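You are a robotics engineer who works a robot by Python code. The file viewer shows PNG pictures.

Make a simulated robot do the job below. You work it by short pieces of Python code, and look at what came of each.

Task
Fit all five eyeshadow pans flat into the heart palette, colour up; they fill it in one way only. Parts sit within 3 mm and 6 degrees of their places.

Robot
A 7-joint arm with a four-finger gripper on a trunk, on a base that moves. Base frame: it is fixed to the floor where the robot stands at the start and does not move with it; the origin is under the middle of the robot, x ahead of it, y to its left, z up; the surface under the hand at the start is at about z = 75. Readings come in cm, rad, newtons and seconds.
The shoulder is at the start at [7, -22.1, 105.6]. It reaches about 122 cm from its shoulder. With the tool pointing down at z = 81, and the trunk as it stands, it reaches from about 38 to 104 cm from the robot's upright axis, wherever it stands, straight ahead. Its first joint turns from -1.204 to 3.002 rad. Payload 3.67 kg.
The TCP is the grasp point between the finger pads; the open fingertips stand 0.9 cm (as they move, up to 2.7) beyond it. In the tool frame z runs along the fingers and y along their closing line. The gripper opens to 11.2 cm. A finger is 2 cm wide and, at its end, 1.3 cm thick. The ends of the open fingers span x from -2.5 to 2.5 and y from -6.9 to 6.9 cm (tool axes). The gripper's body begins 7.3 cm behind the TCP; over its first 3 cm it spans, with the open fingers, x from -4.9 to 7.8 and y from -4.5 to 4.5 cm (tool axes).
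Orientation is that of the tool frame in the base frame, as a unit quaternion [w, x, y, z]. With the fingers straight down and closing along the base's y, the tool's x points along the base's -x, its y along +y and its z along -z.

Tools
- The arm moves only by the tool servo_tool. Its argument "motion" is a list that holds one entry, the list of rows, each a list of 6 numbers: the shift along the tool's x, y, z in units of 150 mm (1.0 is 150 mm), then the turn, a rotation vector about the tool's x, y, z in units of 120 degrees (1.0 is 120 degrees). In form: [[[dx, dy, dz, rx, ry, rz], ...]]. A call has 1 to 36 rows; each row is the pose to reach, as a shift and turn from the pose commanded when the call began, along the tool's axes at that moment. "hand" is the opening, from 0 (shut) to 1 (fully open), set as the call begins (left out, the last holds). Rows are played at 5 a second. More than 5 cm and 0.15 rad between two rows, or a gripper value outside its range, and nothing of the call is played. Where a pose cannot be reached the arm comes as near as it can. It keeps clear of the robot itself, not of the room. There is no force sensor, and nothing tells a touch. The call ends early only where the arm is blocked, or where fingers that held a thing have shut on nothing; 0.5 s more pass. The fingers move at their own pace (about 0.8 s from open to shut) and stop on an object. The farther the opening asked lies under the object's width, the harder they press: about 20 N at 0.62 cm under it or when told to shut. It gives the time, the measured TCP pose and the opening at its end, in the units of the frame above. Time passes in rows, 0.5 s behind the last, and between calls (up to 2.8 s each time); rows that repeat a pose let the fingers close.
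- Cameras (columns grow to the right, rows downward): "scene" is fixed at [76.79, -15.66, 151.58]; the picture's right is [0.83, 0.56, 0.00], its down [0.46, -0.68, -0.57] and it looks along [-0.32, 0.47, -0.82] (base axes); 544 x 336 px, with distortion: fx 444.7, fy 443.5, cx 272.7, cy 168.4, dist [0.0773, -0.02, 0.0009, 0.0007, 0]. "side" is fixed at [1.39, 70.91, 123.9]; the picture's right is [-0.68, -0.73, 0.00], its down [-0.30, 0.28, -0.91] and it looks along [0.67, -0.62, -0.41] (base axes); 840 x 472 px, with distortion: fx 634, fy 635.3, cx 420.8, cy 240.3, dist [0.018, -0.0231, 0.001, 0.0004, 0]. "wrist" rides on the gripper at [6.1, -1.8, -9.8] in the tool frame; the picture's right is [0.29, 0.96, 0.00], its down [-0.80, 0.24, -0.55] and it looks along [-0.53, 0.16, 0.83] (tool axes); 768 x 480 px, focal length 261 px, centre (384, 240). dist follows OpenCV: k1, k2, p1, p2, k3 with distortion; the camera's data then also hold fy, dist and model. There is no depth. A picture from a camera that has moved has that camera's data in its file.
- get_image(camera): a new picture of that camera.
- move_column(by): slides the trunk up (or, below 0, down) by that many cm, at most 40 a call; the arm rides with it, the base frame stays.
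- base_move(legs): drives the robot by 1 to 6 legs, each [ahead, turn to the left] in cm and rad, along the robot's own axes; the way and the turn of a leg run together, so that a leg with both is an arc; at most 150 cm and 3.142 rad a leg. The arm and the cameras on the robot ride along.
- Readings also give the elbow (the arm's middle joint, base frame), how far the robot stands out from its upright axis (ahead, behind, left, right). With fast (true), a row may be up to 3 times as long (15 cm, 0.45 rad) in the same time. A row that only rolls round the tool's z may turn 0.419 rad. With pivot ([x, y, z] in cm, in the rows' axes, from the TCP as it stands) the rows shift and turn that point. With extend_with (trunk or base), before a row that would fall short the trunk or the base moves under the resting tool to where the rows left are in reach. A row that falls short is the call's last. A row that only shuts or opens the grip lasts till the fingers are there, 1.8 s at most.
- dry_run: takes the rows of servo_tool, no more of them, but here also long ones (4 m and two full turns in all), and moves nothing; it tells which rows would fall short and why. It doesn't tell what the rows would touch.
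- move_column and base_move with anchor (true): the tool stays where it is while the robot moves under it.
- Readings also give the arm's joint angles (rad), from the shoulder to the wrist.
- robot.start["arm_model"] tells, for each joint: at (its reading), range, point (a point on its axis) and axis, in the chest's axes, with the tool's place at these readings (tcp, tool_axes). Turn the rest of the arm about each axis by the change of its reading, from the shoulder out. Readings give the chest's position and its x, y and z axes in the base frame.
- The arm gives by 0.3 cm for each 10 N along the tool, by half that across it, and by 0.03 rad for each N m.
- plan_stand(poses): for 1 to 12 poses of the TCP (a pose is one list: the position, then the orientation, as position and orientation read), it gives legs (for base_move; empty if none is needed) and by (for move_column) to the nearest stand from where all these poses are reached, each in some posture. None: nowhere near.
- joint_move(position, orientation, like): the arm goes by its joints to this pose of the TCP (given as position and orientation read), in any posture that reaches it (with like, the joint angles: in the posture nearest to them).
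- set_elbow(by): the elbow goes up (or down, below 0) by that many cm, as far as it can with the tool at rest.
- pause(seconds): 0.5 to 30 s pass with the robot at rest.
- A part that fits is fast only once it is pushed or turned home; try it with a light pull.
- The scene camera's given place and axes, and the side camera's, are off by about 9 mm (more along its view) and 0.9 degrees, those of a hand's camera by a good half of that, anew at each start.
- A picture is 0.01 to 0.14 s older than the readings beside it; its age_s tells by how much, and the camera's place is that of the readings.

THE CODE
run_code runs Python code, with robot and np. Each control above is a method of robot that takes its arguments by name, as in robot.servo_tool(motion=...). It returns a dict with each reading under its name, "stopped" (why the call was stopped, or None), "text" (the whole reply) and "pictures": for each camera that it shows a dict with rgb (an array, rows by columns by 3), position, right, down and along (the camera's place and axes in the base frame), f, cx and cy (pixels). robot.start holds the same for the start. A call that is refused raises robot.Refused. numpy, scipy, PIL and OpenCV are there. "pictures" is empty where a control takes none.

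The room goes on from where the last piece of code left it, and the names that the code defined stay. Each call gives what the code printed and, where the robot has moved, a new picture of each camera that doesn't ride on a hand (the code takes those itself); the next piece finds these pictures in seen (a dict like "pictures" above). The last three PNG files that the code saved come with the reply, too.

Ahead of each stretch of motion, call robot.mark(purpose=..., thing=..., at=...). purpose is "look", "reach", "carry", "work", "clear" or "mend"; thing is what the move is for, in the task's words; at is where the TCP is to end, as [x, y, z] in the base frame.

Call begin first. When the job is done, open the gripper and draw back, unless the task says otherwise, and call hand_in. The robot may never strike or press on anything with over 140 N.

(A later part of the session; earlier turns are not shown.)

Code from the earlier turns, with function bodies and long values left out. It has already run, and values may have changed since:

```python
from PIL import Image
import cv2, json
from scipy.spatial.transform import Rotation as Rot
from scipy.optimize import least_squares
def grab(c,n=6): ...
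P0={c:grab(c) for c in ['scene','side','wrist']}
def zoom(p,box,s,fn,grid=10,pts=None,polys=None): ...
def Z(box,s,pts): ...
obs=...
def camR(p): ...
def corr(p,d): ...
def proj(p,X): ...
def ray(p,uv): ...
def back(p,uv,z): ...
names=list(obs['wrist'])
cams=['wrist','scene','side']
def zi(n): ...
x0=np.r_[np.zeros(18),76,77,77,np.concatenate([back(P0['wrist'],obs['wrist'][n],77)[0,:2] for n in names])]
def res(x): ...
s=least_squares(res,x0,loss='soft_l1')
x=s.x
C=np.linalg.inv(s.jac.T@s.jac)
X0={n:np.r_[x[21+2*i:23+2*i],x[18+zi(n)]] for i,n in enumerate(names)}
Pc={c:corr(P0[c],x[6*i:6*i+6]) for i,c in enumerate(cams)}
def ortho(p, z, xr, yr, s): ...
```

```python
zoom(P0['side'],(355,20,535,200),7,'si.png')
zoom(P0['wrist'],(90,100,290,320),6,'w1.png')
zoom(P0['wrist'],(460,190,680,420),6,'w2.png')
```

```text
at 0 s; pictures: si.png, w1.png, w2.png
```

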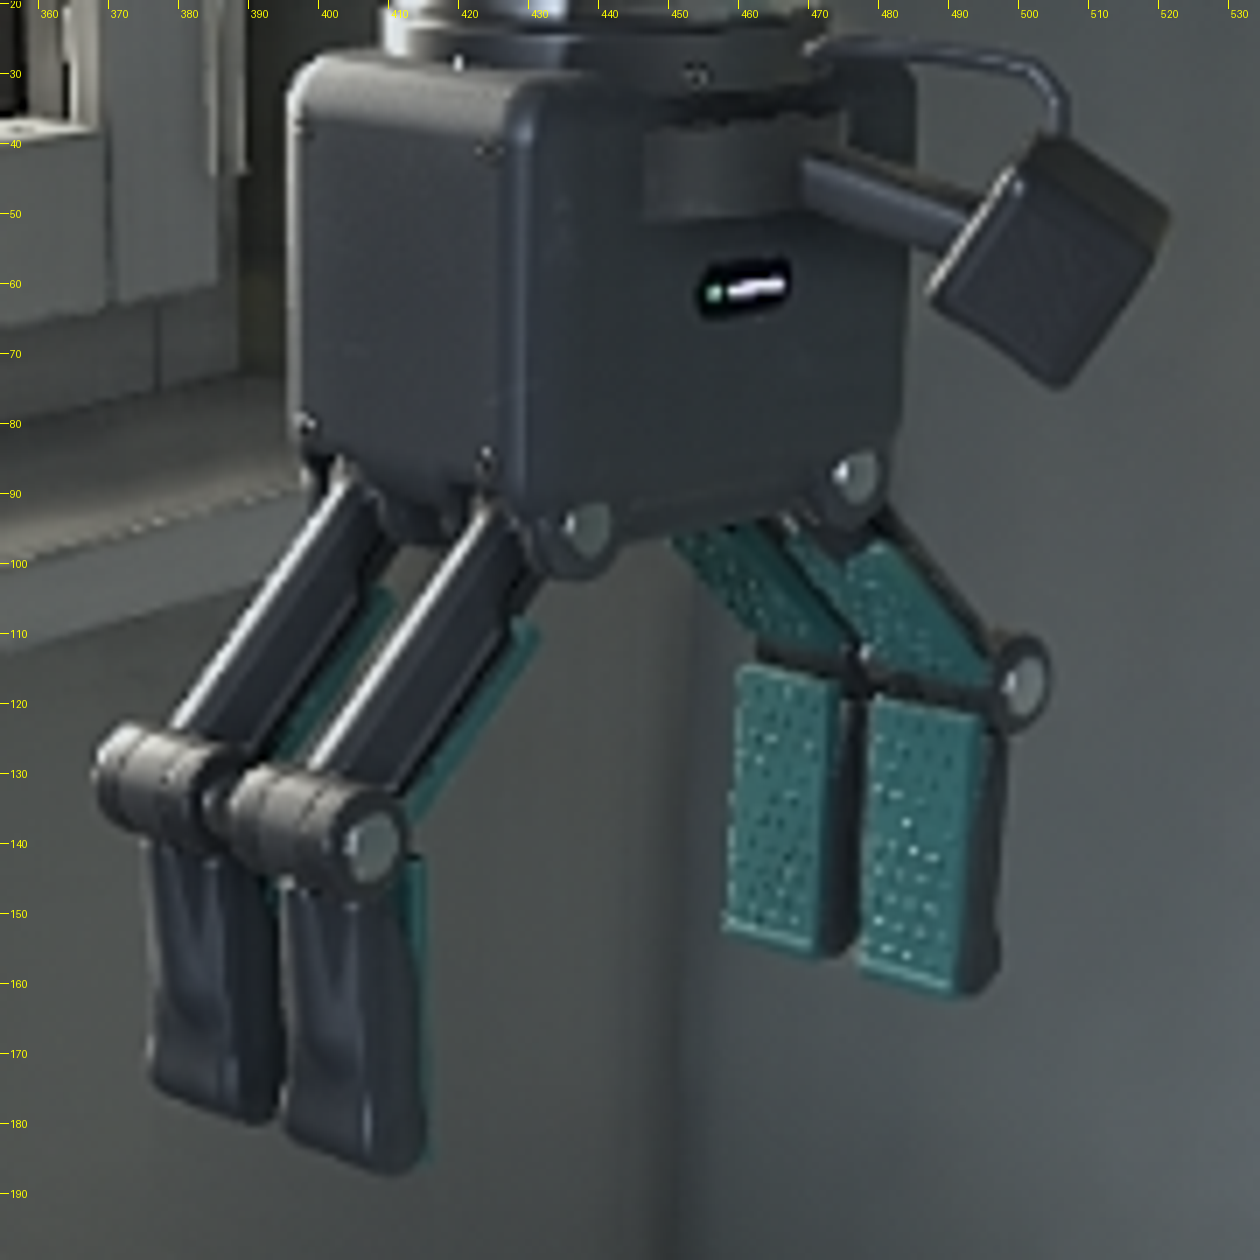

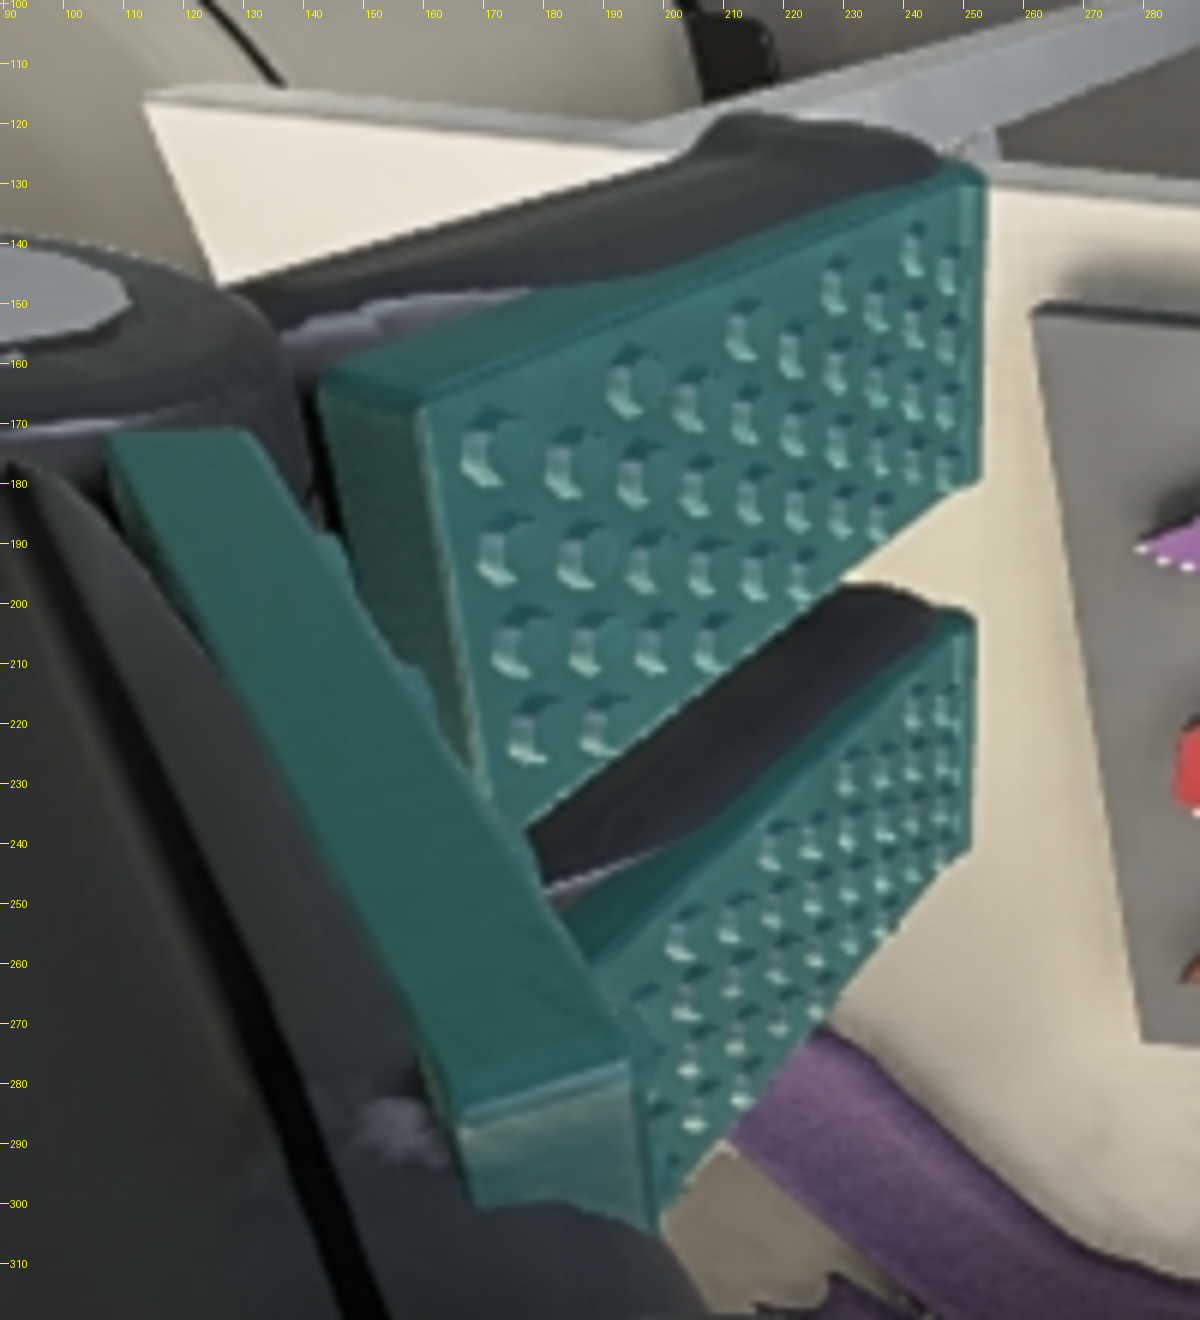

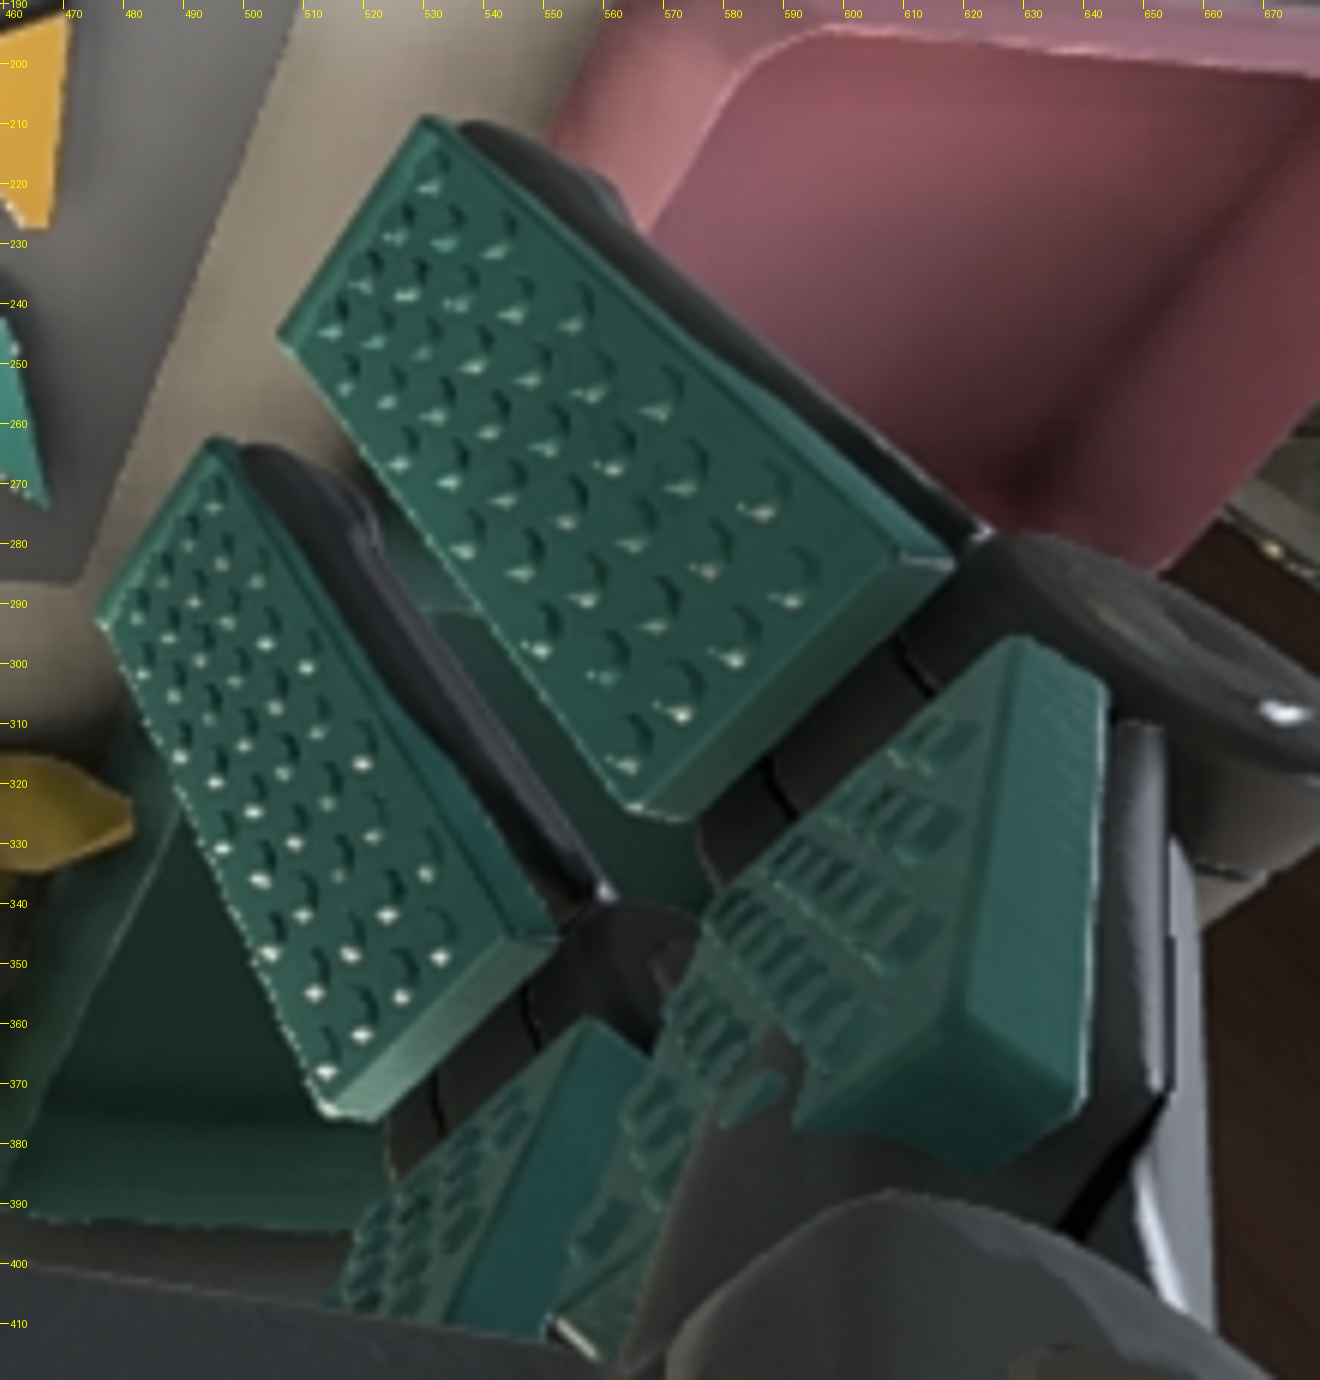

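```python
def q2R(q): return Rot.from_quat([q[1],q[2],q[3],q[0]]).as_matrix()
def R2q(R): q=Rot.from_matrix(R).as_quat(); return [q[3],q[0],q[1],q[2]]
st=robot.start
print(st['position'],st['orientation'],repr(P0['wrist']['position']),st['joint angles'])
Rt=q2R(st['orientation']); pt=np.array(st['position'])
print(Rt.T@(P0['wrist']['position']-pt), '\n', (Rt.T@camR(P0['wrist'])).T)
camT=dict(position=Rt.T@(P0['wrist']['position']-pt),f=261.2,cx=384.,cy=240.)
camT['right'],camT['down'],camT['along']=(Rt.T@camR(P0['wrist'])).T
L=Z((90,100),6,dict(a=(988,178),b=(981,482),c=(977,618),d=(971,848),A=(422,402)))
Rr=Z((460,190),6,dict(a=(425,113),b=(275,335),c=(212,434),d=(95,612),A=(905,556),B=(630,805),C=(512,935),D=(325,1108)))
for cam in [camT,corr(camT,x[:6])]:
  for D,yy in [(L,-5.61),(Rr,5.61)]:
    for k,uv in D.items():
        d=ray(cam,uv)[0]; print(k,cam['position']+d*(yy-cam['position'][1])/d[1])
  print()
```

```text
[47.93, 24.73, 103.3] [0.0, 0.001, 1.0, 0.001] array([ 41.89,  22.86, 113.  ]) [2.086, 0.084, 1.513, 1.873, 2.061, 1.415, -1.405]
[ 6.036 -1.863 -9.704] 
 [[ 0.29   0.957  0.002]
 [-0.796  0.242 -0.555]
 [-0.531  0.16   0.832]]
a [ 3.012 -5.61  -0.157]
b [ 1.116 -5.61  -0.144]
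c [ 0.128 -5.61  -0.152]
d [-1.809 -5.61  -0.153]
A [ 3.178 -5.61  -4.636]
a [2.985 5.61  0.387]
b [0.975 5.61  0.37 ]
c [-0.015  5.61   0.32 ]
d [-2.049  5.61   0.262]
A [ 3.069  5.61  -4.298]
B [ 1.167  5.61  -4.255]
C [ 0.093  5.61  -4.328]
D [-1.797  5.61  -4.314]

a [ 2.979 -5.61  -0.612]
b [ 1.176 -5.61  -0.595]
c [ 0.237 -5.61  -0.6  ]
d [-1.604 -5.61  -0.596]
A [ 3.111 -5.61  -4.861]
a [2.731 5.61  0.669]
b [0.67  5.61  0.661]
c [-0.344  5.61   0.615]
d [-2.431  5.61   0.566]
A [ 2.801  5.61  -4.141]
B [ 0.855  5.61  -4.088]
C [-0.245  5.61  -4.157]
D [-2.179  5.61  -4.133]
at 0 s; pictures: none, as the robot has not moved
```

```python
R0=np.array([[-1,0,0],[0,1,0],[0,0,-1.]])
def Rpsi(psi): return Rot.from_euler('z',psi,degrees=True).as_matrix()@R0
def dr(wps):
    rows=[]
    for p,psi in wps:
        rows.append(list(R0.T@(np.array(p)-pt)/15)+[0,0,-psi/120])
    r=robot.dry_run(motion=[rows]); return r
for w in [[((66,17,84),75),((66,17,79),75)],[((66,17,84),-105),((66,17,79),-105),((66,17,84),-105),((67,27,84),-200),((67,27,84),-273),((67,27,79),-273)]]:
    r=dr(w); print({k:v for k,v in r.items() if k!='pictures'})
```

```text
{'stopped': None, 'text': 'every row is in reach', 'every row is in reach': ''}
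{'stopped': None, 'text': 'every row is in reach', 'every row is in reach': ''}
at 0 s; pictures: scene, side
```

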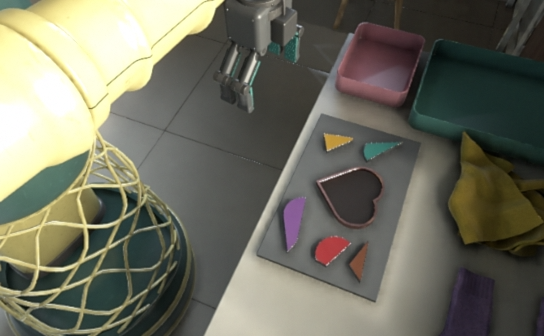

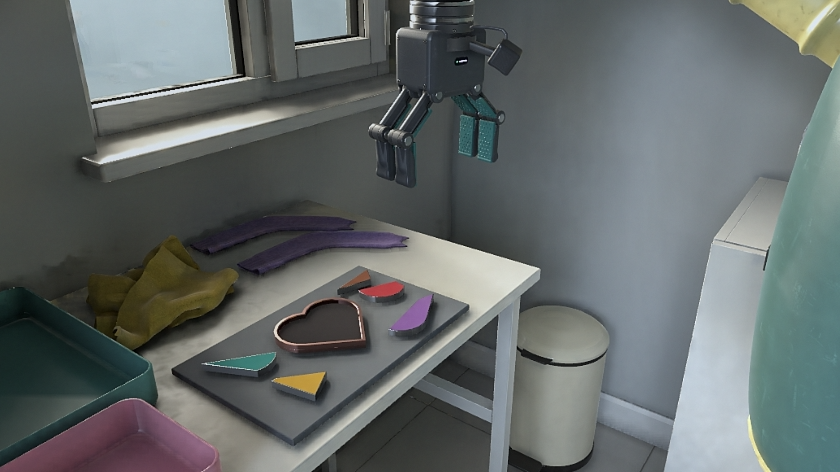

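```python
Ls=Z((355,20),7,dict(A=(980,714),B=(872,698),b=(858,975),a=(956,998),C=(834,679),D=(737,662),d=(722,935),c=(815,957)))
def padpt(k,y,g):
    xx={'a':1.5+g[0],'b':1.5-g[0],'c':-1.5+g[0],'d':-1.5-g[0]}[k.lower()]
    return np.array([xx,y,g[1] if k.islower() else g[2]])
def res2(x):
    o=[res(x[:-4])]; g=x[-4:]
    cw=corr(camT,x[:6]); cs=corr(P0['side'],x[12:18])
    for D,sg in [(L,-1),(Rr,1)]:
        for k,uv in D.items(): o.append((proj(cw,padpt(k,sg*g[3],g))[0]-uv)/(.7 if k.islower() else 1.5))
    for k,uv in Ls.items(): o.append((proj(cs,pt+Rt@padpt(k,-g[3],g))[0]-uv)/.7)
    o.append((g-[1,.9,-3.6,5.63])/[.05,.15,1,.06])
    return np.concatenate(o)
s2=least_squares(res2,np.r_[x,1,.9,-3.6,5.61],loss='soft_l1'); x2=s2.x
print(x2[:18].reshape(3,6),x2[18:21],x2[-4:],np.sqrt(np.mean(s2.fun**2)))
print(s2.fun[-46:])
C=np.linalg.inv(s2.jac.T@s2.jac); print(np.sqrt(np.diag(C))[:25])
X0={n:np.r_[x2[21+2*i:23+2*i],x2[18+zi(n)]] for i,n in enumerate(names)}
for n in names: print(n,X0[n])
Pc={c:corr(P0[c],x2[6*i:6*i+6]) for i,c in enumerate(cams)}
print(corr(camT,x2[:6]))
```

```text
[[-0.015  0.177  0.772  0.009 -0.002  0.01 ]
 [-0.206 -0.287  1.453 -0.02   0.006  0.015]
 [-0.529  0.237 -0.3   -0.     0.01  -0.001]] [76.043 77.075 77.316] [ 1.002  0.829 -3.758  5.656] 0.8392839707885601
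[-0.484 -1.915 -0.248 -0.064  0.096 -0.878  0.462 -0.519  2.023  1.637  0.461 -0.11   0.64   0.534  0.173  0.248  0.497 -0.68  -1.007 -0.042 -1.341  2.582
 -0.841  0.503 -1.376  2.181 -1.819  0.255  0.519 -1.171  0.763 -0.472 -0.114  0.474 -1.245  0.439 -0.067 -0.528  1.175 -0.376  0.293  0.474  0.038 -0.471
 -0.158  0.429]
[0.049 0.096 0.152 0.003 0.003 0.002 0.392 0.427 0.612 0.005 0.004 0.004 0.23  0.204 0.522 0.002 0.003 0.002 0.322 0.31  0.312 0.16  0.166 0.135 0.177]
mA [56.129  9.772 76.043]
mB [49.514 44.713 76.043]
mC [70.788 48.818 76.043]
mD [77.415 13.689 76.043]
p0 [60.737 12.67  77.075]
p1 [61.09  15.331 77.075]
p2 [57.877 24.    77.075]
r0 [69.344 20.213 77.075]
r1 [67.676 14.121 77.075]
r2 [65.609 14.166 77.075]
b0 [71.671 22.39  77.075]
b1 [70.829 16.606 77.075]
b2 [73.854 14.811 77.075]
y0 [55.852 35.771 77.075]
y1 [53.071 39.355 77.075]
y2 [58.758 41.63  77.075]
y3 [58.908 40.961 77.075]
t0 [63.675 38.055 77.075]
t1 [61.682 41.802 77.075]
t2 [67.773 46.134 77.075]
h0 [57.661 28.183 77.316]
{'position': array([ 5.481, -1.711, -9.16 ]), 'f': 261.2, 'cx': 384.0, 'cy': 240.0, 'right': array([ 0.281,  0.96 , -0.002]), 'down': array([-0.803,  0.235, -0.547]), 'along': array([-0.525,  0.155,  0.837])}
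at 0 s; pictures: none, as the robot has not moved
```

```python
am=st['arm_model']; Rc=np.array(st['chest axes']).T
Rt0=Rc@np.array(am['tool_axes']).T; u,_,vt=np.linalg.svd(Rt0); Rt0=u@vt
RcamT=Rt0.T@camR(P0['wrist']); print(RcamT.T)
cmd=dict(p=np.array([47.94,24.70,103.33]),R=R0.copy(),psi=0.)
log=[]
def play(poses,hand=None):
    # poses: list of (p,psi) or (p,psi,tiltvec)
    rows=[]; Rs=[]
    for q in poses:
        R=Rpsi(q[1])
        if len(q)>2: R=Rot.from_rotvec(q[2]).as_matrix()@R
        rv=Rot.from_matrix(cmd['R'].T@R).as_rotvec()
        rows.append([float(v) for v in np.r_[cmd['R'].T@(np.array(q[0])-cmd['p'])/15, rv/np.radians(120)]]); Rs.append(R)
    kw={} if hand is None else dict(hand=float(hand))
    r=robot.servo_tool(motion=[rows],**kw)
    cmd.update(p=np.array(poses[-1][0],float),R=Rs[-1],psi=poses[-1][1])
    log.append((dict(cmd),r))
    Rm=q2R(r['orientation']); e=Rot.from_matrix(Rm@cmd['R'].T).as_rotvec()
    print('stopped',r['stopped'],'t',r['time_s'],'cmd',cmd['p'],round(cmd['psi'],2),'pos',r['position'],'rot err deg',np.degrees(e),'grip',r['grip_width'],'\n joints',r['joint angles'],'elbow',r['elbow'],'chest',r['chest position'])
    return r
def ease(t,a=.25):
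    # trapezoid speed profile
    t=np.clip(t,0,1); v=1/(1-a)
    return np.where(t<a,v*t*t/(2*a),np.where(t>1-a,1-v*(1-t)**2/(2*a),v*(t-a/2)))
def line(p,psi,n=None,p0=None,psi0=None,vmax=3.):
    p0=cmd['p'] if p0 is None else np.array(p0,float); psi0=cmd['psi'] if psi0 is None else psi0; p=np.array(p,float)
    if n is None: n=int(np.ceil(max(np.linalg.norm(p-p0)/vmax,abs(psi-psi0)/8.3)/.75))+0; n=max(n,2)
    return [(p0+(p-p0)*s,psi0+(psi-psi0)*s) for s in ease(np.arange(1,n+1)/n)]
views=[dict(tag='start',w=P0['wrist'],cmd=dict(cmd),r=st)]
def look(tag,n=6):
    v=dict(tag=tag,w=grab('wrist',n),side=grab('side',2),scene=grab('scene',2),cmd=dict(cmd),r=log[-1][1]); views.append(v); return v
e=X0['r0']-X0['r1']; e/=np.linalg.norm(e); nrm=np.array([-e[1],e[0],0])
g=X0['r0']-e*3.5+nrm*2.1; psi=np.degrees(np.arctan2(e[1],e[0])); print(g,psi)
robot.mark(purpose='reach',thing='red eyeshadow pan',at=[float(g[0]),float(g[1]),79.2])
r=play(line([g[0],g[1],86.5],psi),hand=.45)
v=look('hover_red')
Image.fromarray(v['w']['rgb']).resize((1536,960),Image.LANCZOS).save('w.png')
```

```text
[[ 0.289  0.957 -0.   ]
 [-0.796  0.24  -0.555]
 [-0.531  0.161  0.832]]
[66.394 17.392 77.075] 74.68568249895917
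stopped None t 3.0 cmd [66.394 17.392 86.5  ] 74.69 pos [66.47, 17.35, 86.43] rot err deg [ 0.     0.    -0.212] grip 5.0 
 joints [1.758, 0.213, 1.415, 1.705, 1.737, 1.431, -2.974] elbow [57.68, -29.68, 114.83] chest [0.12, -0.04, 105.68]
at 3 s; pictures: scene, side, w.png
```

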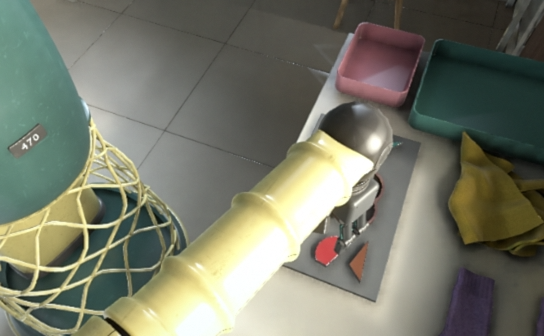

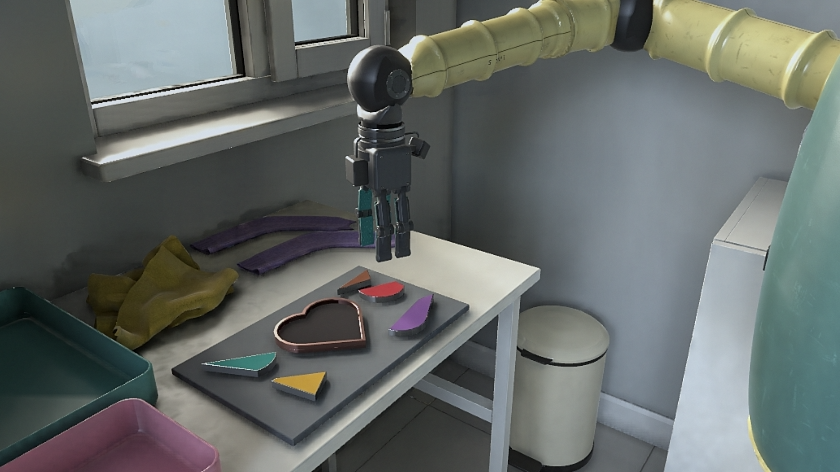

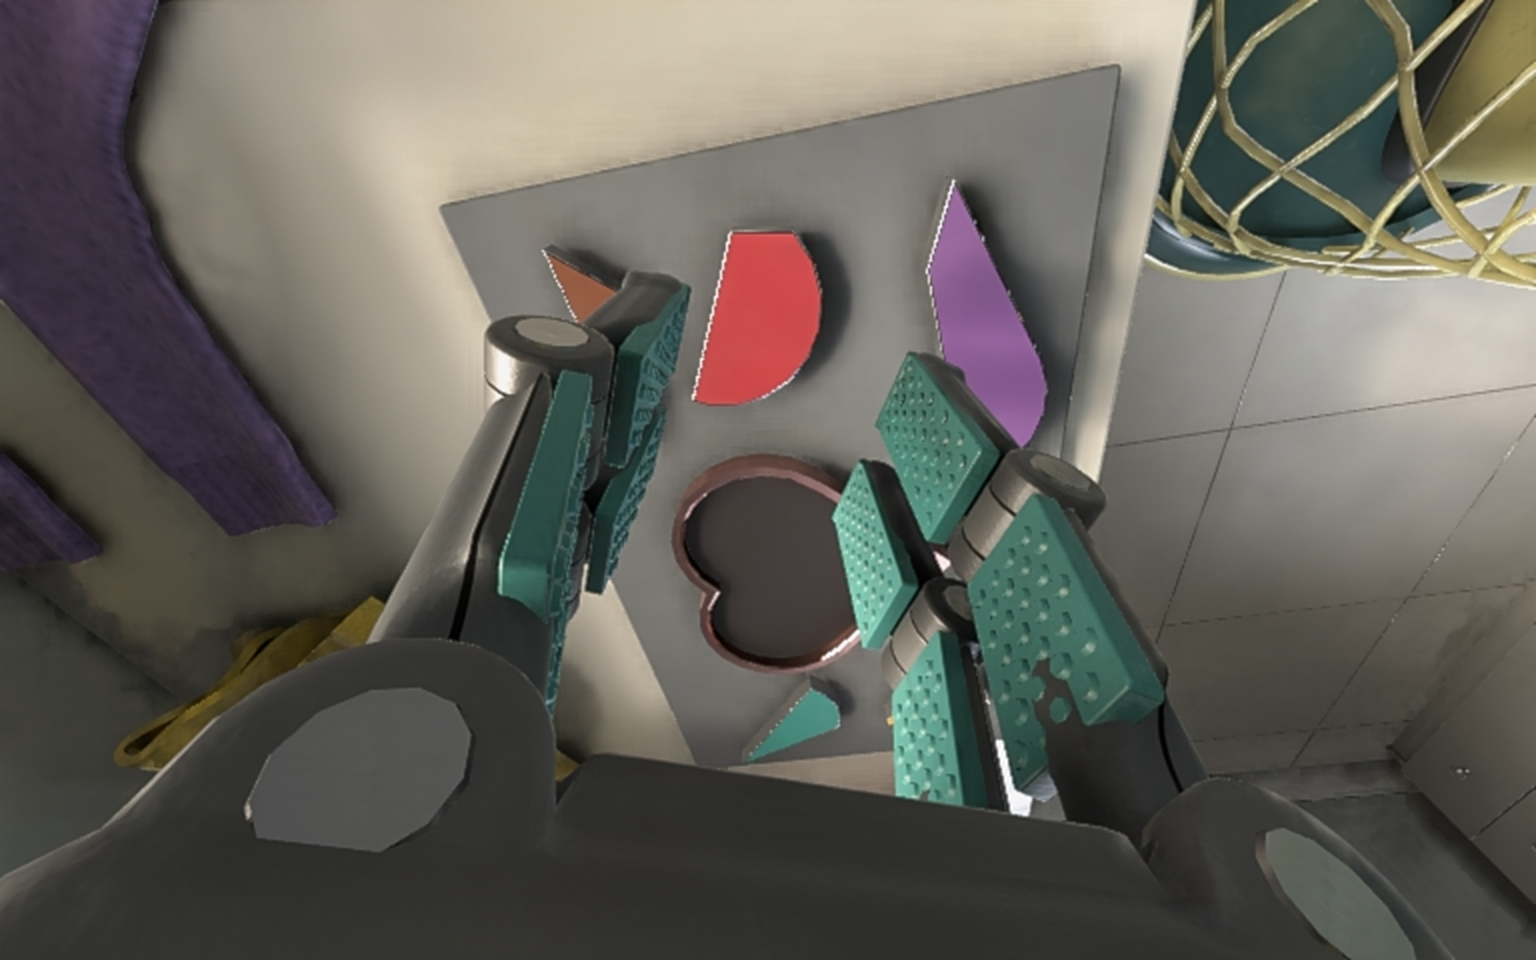

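```python
zoom(v['w'],(210,20,570,230),5,'w1.png')
zoom(v['w'],(280,160,520,400),6,'w2.png')
zoom(v['side'],(335,170,445,310),9,'si.png')
print({k:q for k,q in v['w'].items() if k!='rgb'})
```

```text
{'position': array([66.54, 10.99, 96.24]), 'right': array([-1.   , -0.02 , -0.001]), 'down': array([-0.017,  0.831,  0.557]), 'along': array([-0.011,  0.557, -0.831]), 'f': 261.2, 'cx': 384.0, 'cy': 240.0, 'age_s': 0.045, 'sd': np.float64(3.2848700841777223)}
at 3 s; pictures: w1.png, w2.png, si.png
```

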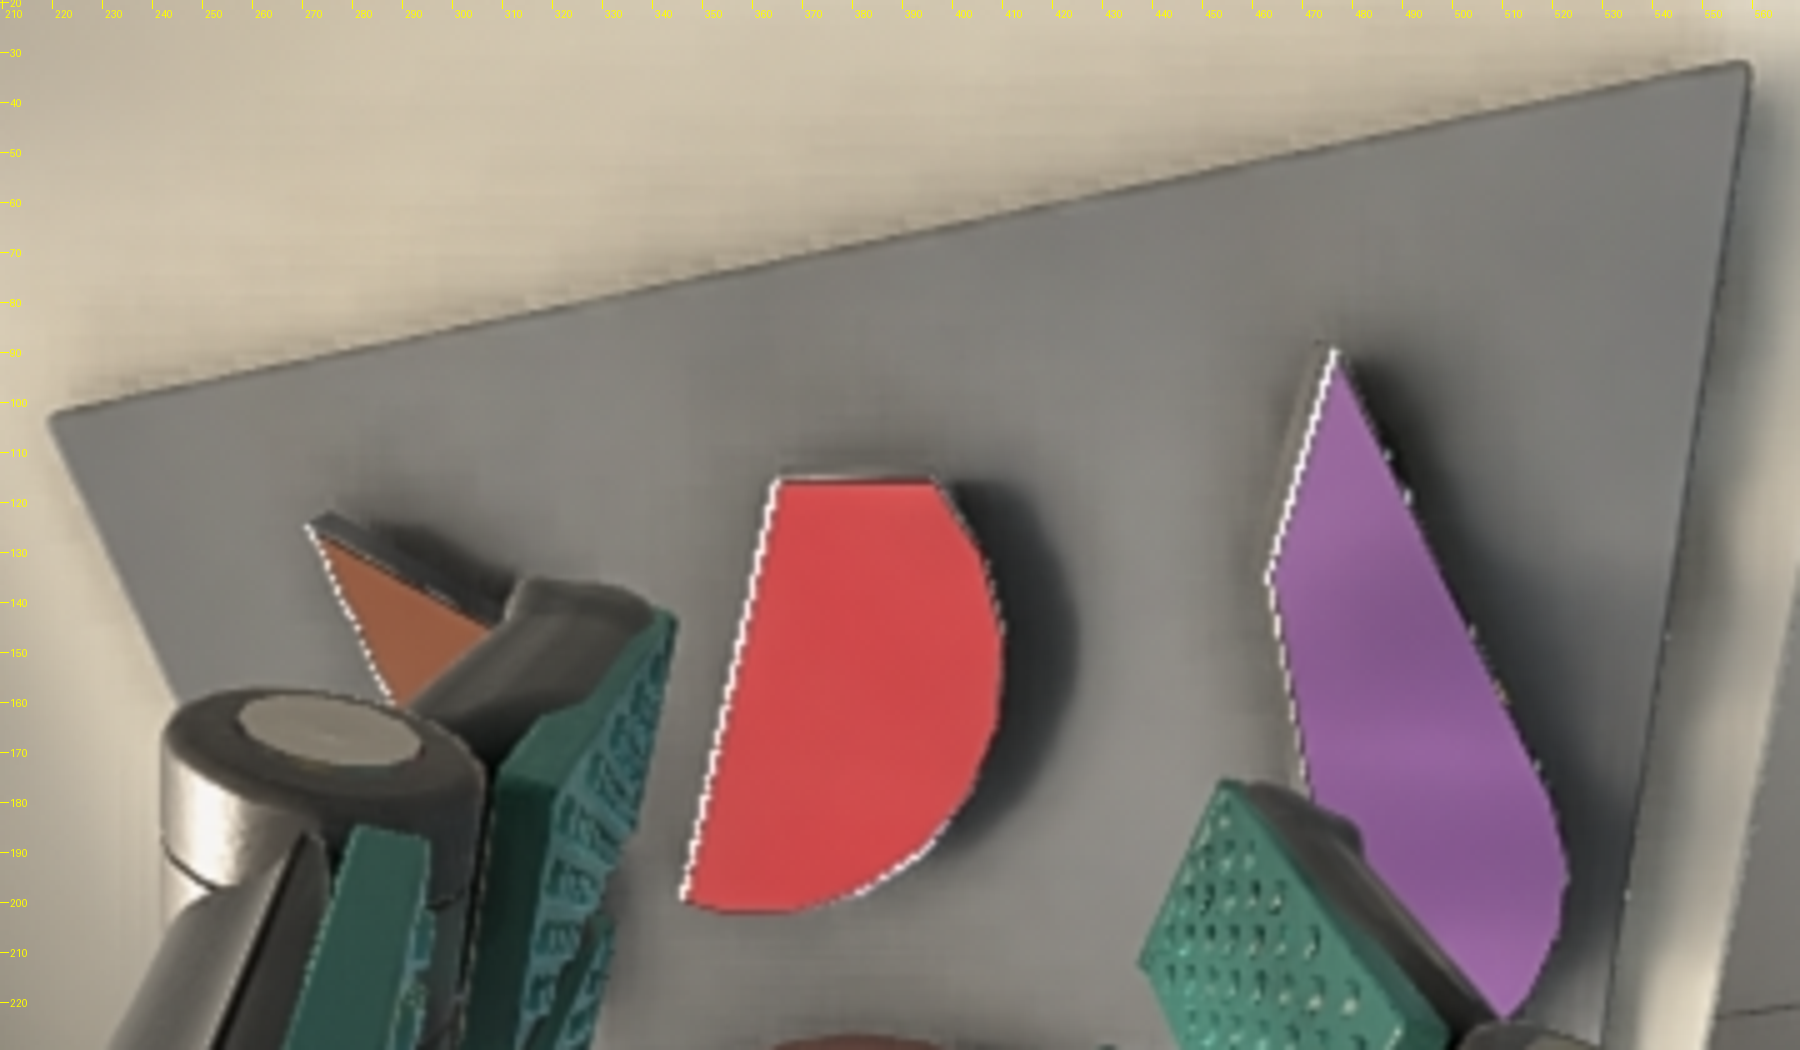

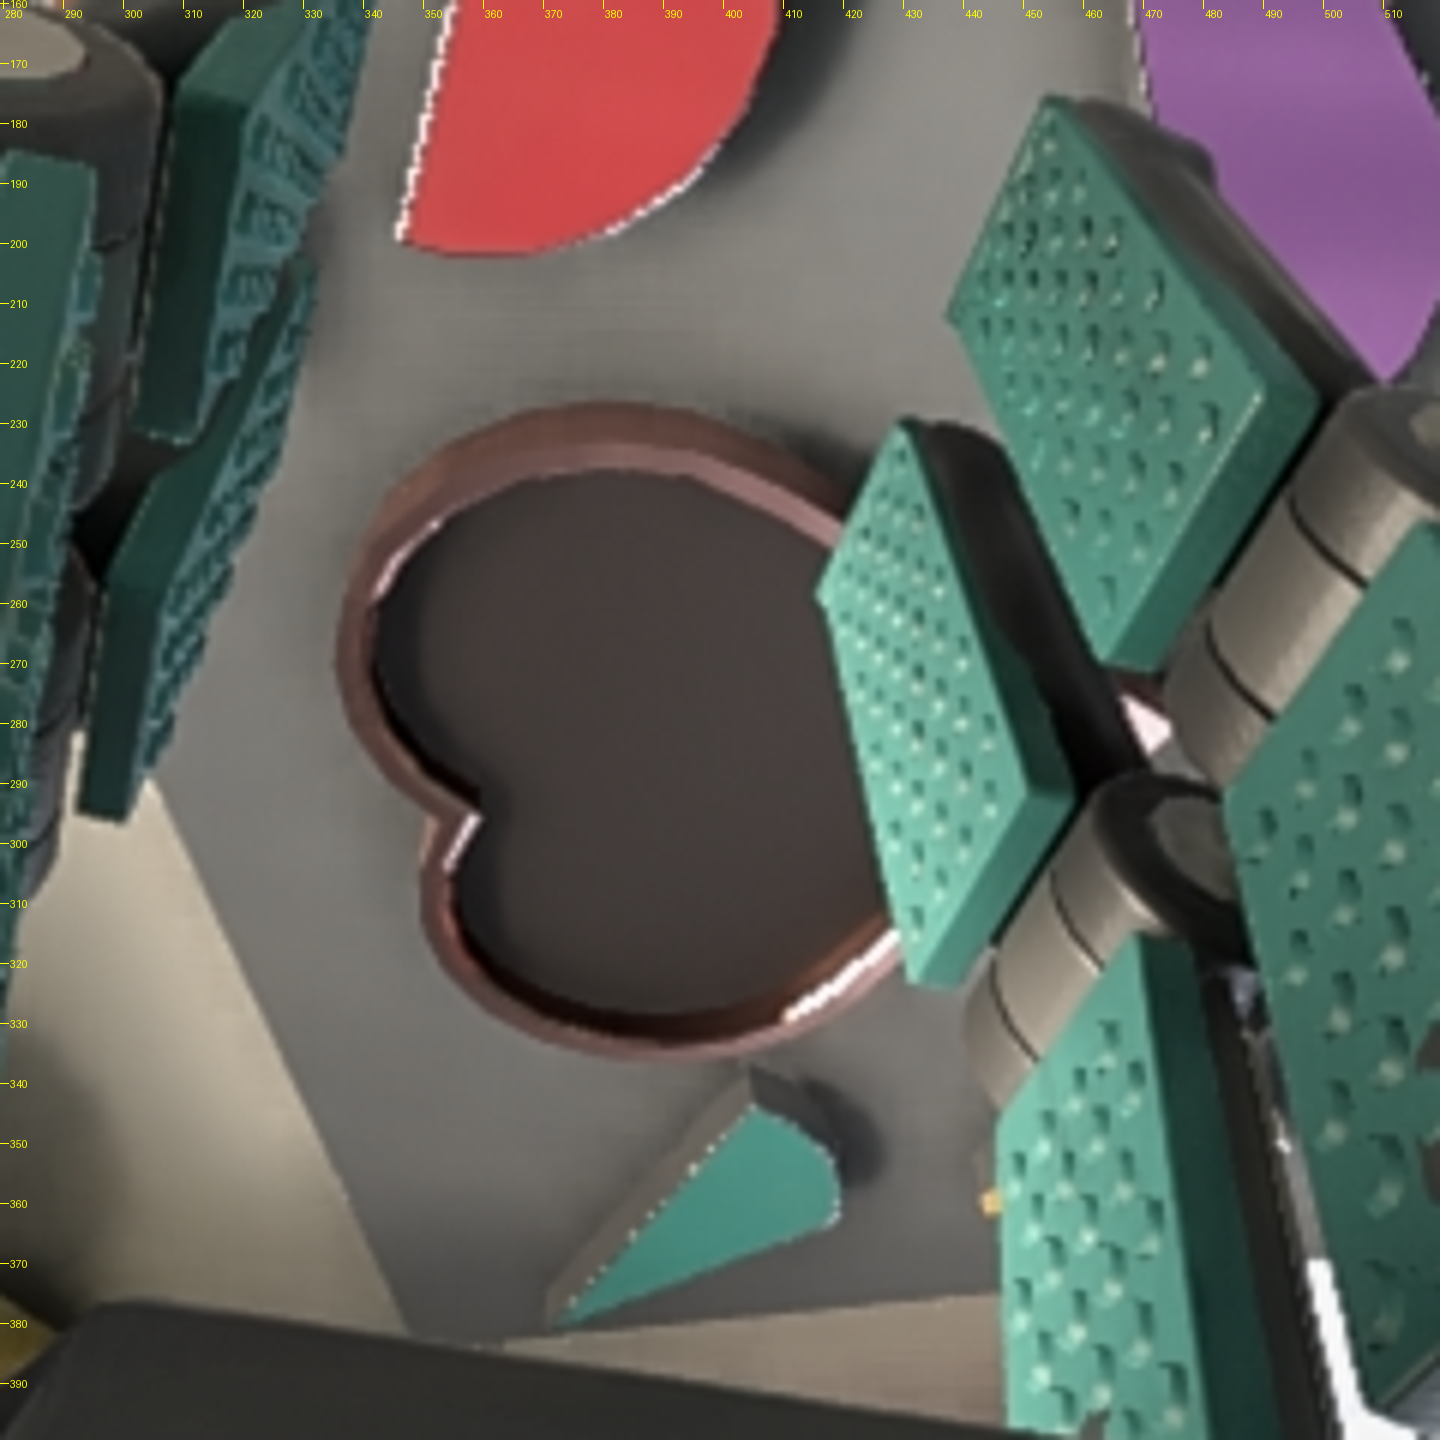

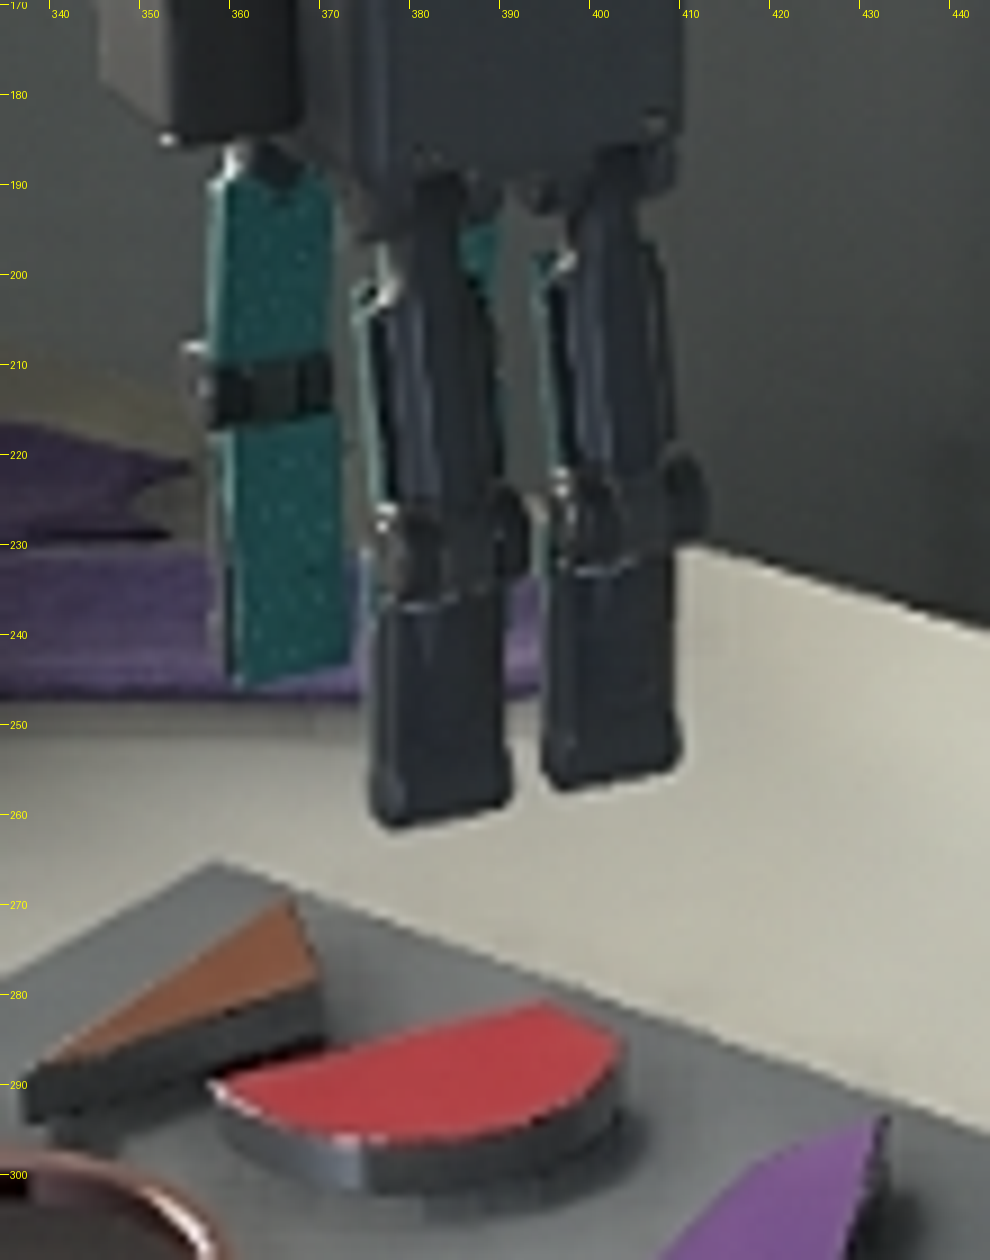

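```python
print(v['w']['right'].tolist(), v['w']['position'].tolist())
def fk(r):
    q=np.array(r['joint angles']); p=np.array(am['tcp'],float); R=np.array(am['tool_axes']).T
    for i in range(6,-1,-1):
        a=np.array(am['axis'][i]); a=a/np.linalg.norm(a); M=Rot.from_rotvec(a*(q[i]-am['at'][i])).as_matrix(); o=np.array(am['point'][i])
        p=o+M@(p-o); R=M@R
    Rc=np.array(r['chest axes']).T
    return np.array(r['chest position'])+Rc@p, Rc@R
pcamT=np.array([6.08,-1.83,-9.77])
def toolpose(v):
    R=camR(v['w'])@RcamT.T
    p1=v['w']['position']-R@pcamT; p2=np.array(v['r']['position'])
    return (p1+p2)/2,R,p1,p2
for vv in views:
    p,R,p1,p2=toolpose(vv); pf,Rf=fk(vv['r'])
    print(p1,p2,pf,vv['cmd']['p'],np.degrees(Rot.from_matrix(R@vv['cmd']['R'].T).as_rotvec()),np.degrees(Rot.from_matrix(Rf@vv['cmd']['R'].T).as_rotvec()))
views[0].update(side=P0['side'],scene=P0['scene'],ow=obs['wrist'],padL=L,padR=Rr,padS=(-1,Ls))
views[1]['ow']={**Z((210,20),5,dict(mA=(1750,60),mD=(47,416),p0=(1334,345),p1=(1265,575),r0=(680,903),r1=(774,479),r2=(937,479),b2=(305,523))),**Z((280,160),6,dict(t0=(752,1102),t1=(840,1220),t2=(556,1332)))}
views[1]['padL']={**Z((210,20),5,dict(a=(679,620))),**Z((280,160),6,dict(c=(318,265)))}
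views[1]['padR']=Z((280,160),6,dict(a=(1045,94),b=(945,315),c=(900,418),d=(814,592),A=(1265,388),B=(1100,662),C=(1030,790),D=(912,982)))
views[1]['padS']=(-1,Z((335,170),9,dict(d=(238,688),c=(349,664),D=(229,430),C=(338,413))))
camT=dict(position=pcamT,f=261.2,cx=383.5,cy=239.5); camT['right'],camT['down'],camT['along']=RcamT.T
def wcam(ct,p,R):
    q=dict(ct); q['position']=p+R@ct['position']; q['right'],q['down'],q['along']=(R@camR(ct)).T; return q
def BA(vs):
    nv=len(vs); n0=21+2*len(names)
    def f(x):
        o=[]; X={n:np.r_[x[21+2*i:23+2*i],x[18+zi(n)]] for i,n in enumerate(names)}
        ct=corr(camT,x[:6]); fc=dict(scene=corr(P0['scene'],x[6:12]),side=corr(P0['side'],x[12:18]))
        for c in fc: o.append((proj(fc[c],np.array([X[n] for n in names]))-np.array([obs[c][n] for n in names])).ravel()/.45)
        for i,k in enumerate([.7,1,1]): o+= [x[6*i:6*i+3]/(np.array([.5,.5,.8])*k),x[6*i+3:6*i+6]/(np.radians(.55)*k)]
        hw,pl,dy=x[n0:n0+3]; o.append((x[n0:n0+3]-[1,4.6,.03])/[.05,.5,.08])
        for j,vv in enumerate(vs):
            y=x[n0+3+7*j:n0+10+7*j]; p,R,_,_=toolpose(vv); p=p+y[:3]; R=Rot.from_rotvec(y[3:6]).as_matrix()@R
            o+=[y[:3]/.04,y[3:6]/.001]
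            cw=wcam(ct,p,R); ks=list(vv['ow'])
            o.append((proj(cw,np.array([X[n] for n in ks]))-np.array([vv['ow'][n] for n in ks])).ravel()/.5)
            g=[hw,y[6],y[6]-pl]; w=vv['r']['grip_width']/2+dy
            for D,sg in [(vv.get('padL',{}),-1),(vv.get('padR',{}),1)]:
                for k,uv in D.items(): o.append((proj(ct,padpt(k,sg*w,g))[0]-uv)/(.8 if k.islower() else 2.5))
            if 'padS' in vv:
                for k,uv in vv['padS'][1].items(): o.append((proj(fc['side'],p+R@padpt(k,vv['padS'][0]*w,g))[0]-uv)/.7)
            o.append([(y[6]-.9)/(.1 if j==0 else 100)])
        return np.concatenate(o)
    s=least_squares(f,np.r_[x2[:n0],1,4.6,.03,np.tile([0,0,0,0,0,0,2.],nv)],loss='soft_l1'); x=s.x
    sd=np.sqrt(np.diag(np.linalg.inv(s.jac.T@s.jac)))
    print('cams',x[:18].reshape(3,6),'\nz',x[18:21],sd[18:21],'pad',x[n0:n0+3],'\n',x[n0+3:].reshape(-1,7),'rms',np.sqrt(np.mean(s.fun**2)),'max',np.abs(s.fun).max(), 'sd',sd[:6])
    X={n:np.r_[x[21+2*i:23+2*i],x[18+zi(n)]] for i,n in enumerate(names)}
    ct=corr(camT,x[:6])
    for j,vv in enumerate(vs):
        y=x[n0+3+7*j:n0+10+7*j]; p,R,_,_=toolpose(vv); vv['p']=p+y[:3]; vv['R']=Rot.from_rotvec(y[3:6]).as_matrix()@R
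        vv['cam']=wcam(ct,vv['p'],vv['R']); vv['cam']['rgb']=vv['w']['rgb']
    return x,X,ct
xb,X0,ct=BA(views)
for n in names: print(n,X0[n])
print(ct)
```

```text
[-0.9998, -0.0202, -0.001] [66.54, 10.99, 96.24]
[ 47.976  24.685 103.233] [ 47.93  24.73 103.3 ] [ 47.988  24.695 103.307] [ 47.94  24.7  103.33] [-0.    -0.029 -0.046] [ 0.03  -0.055 -0.089]
[66.432 17.361 86.485] [66.47 17.35 86.43] [66.489 17.401 86.613] [66.394 17.392 86.5  ] [ 0.134 -0.079 -0.337] [ 0.127 -0.089 -0.269]
cams [[-0.076  0.13   0.87   0.011 -0.004  0.008]
 [-0.13  -0.179  1.272 -0.021  0.005  0.014]
 [-0.456  0.304 -0.372 -0.     0.009 -0.001]] 
z [75.914 76.949 77.19 ] [0.134 0.129 0.146] pad [0.995 4.581 0.052] 
 [[ 0.012 -0.021  0.015 -0.    -0.001  0.     0.881]
 [-0.01   0.016 -0.013 -0.     0.     0.     2.572]] rms 0.6634971801377 max 2.1520041982454625 sd [0.032 0.061 0.096 0.002 0.002 0.002]
mA [56.22   9.654 75.914]
mB [49.541 44.699 75.914]
mC [70.86  48.844 75.914]
mD [77.58  13.635 75.914]
p0 [60.852 12.57  76.949]
p1 [61.219 15.259 76.949]
p2 [57.952 23.959 76.949]
r0 [69.451 20.166 76.949]
r1 [67.813 14.128 76.949]
r2 [65.706 14.122 76.949]
b0 [71.791 22.351 76.949]
b1 [70.957 16.558 76.949]
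b2 [74.015 14.749 76.949]
y0 [55.907 35.752 76.949]
y1 [53.111 39.34  76.949]
y2 [58.812 41.628 76.949]
y3 [58.959 40.959 76.949]
t0 [63.793 38.024 76.949]
t1 [61.776 41.818 76.949]
t2 [67.783 46.172 76.949]
h0 [57.731 28.15  77.19 ]
{'position': array([ 5.493, -1.732, -9.118]), 'f': 261.2, 'cx': 383.5, 'cy': 239.5, 'right': array([ 0.281,  0.96 , -0.002]), 'down': array([-0.804,  0.234, -0.546]), 'along': array([-0.524,  0.155,  0.838])}
at 3 s; pictures: none, as the robot has not moved
```

```python
Pc['scene']=corr(P0['scene'],xb[6:12]); Pc['side']=corr(P0['side'],xb[12:18])
from PIL import ImageDraw
def oview(p,z,xr,yr,s,fn=None,polys=(),col='lime'):
    im=Image.fromarray(ortho(p,z,xr,yr,s)); d=ImageDraw.Draw(im)
    T=lambda x,y:((yr[1]-y)*s,(xr[1]-x)*s)
    for x in range(int(np.ceil(xr[0])),int(xr[1])+1):
        Y=T(x,0)[1]; d.line([0,Y,8,Y],fill='yellow'); d.text((10,Y-5),str(x),fill='yellow')
    for y in range(int(np.ceil(yr[0])),int(yr[1])+1):
        X=T(0,y)[0]; d.line([X,0,X,8],fill='yellow'); d.text((X+2,8),str(y),fill='yellow')
    for pl in polys:
        q=[T(a[0],a[1]) for a in pl]; d.line(q+[q[0]],fill=col,width=1)
    if fn: im.save(fn)
    return im
def rot2(a): a=np.radians(a); return np.array([[np.cos(a),-np.sin(a)],[np.sin(a),np.cos(a)]])
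def heart(cu,cv,r,off=0,n=40):
    d=np.hypot(cu,cv); al=np.arctan2(cv,cu)+np.arcsin(r/d)
    a=np.linspace(al+np.pi/2,-np.arcsin(cv/(r+off)),n)
    Lh=np.c_[cu+(r+off)*np.cos(a),cv+(r+off)*np.sin(a)]
    return np.r_[[[-off/np.sin(al),0]],Lh,(Lh*[1,-1])[::-1][1:]]
def place(P,pose): return P@rot2(pose[2]).T+pose[:2]
hp=np.array([58.33,28.27,11.0]); hs=[7.95,2.6,3.7]
pl=[place(heart(*hs),hp),place(heart(*hs,off=.5),hp)]
oview(views[0]['cam'],77.15,(56,73),(21,38),60,'a.png',pl)
oview(views[1]['cam'],77.15,(56,73),(21,38),60,'b.png',pl)
oview(Pc['side'],77.15,(56,73),(21,38),60,'c.png',pl)
```

```text
at 3 s; pictures: a.png, b.png, c.png
```

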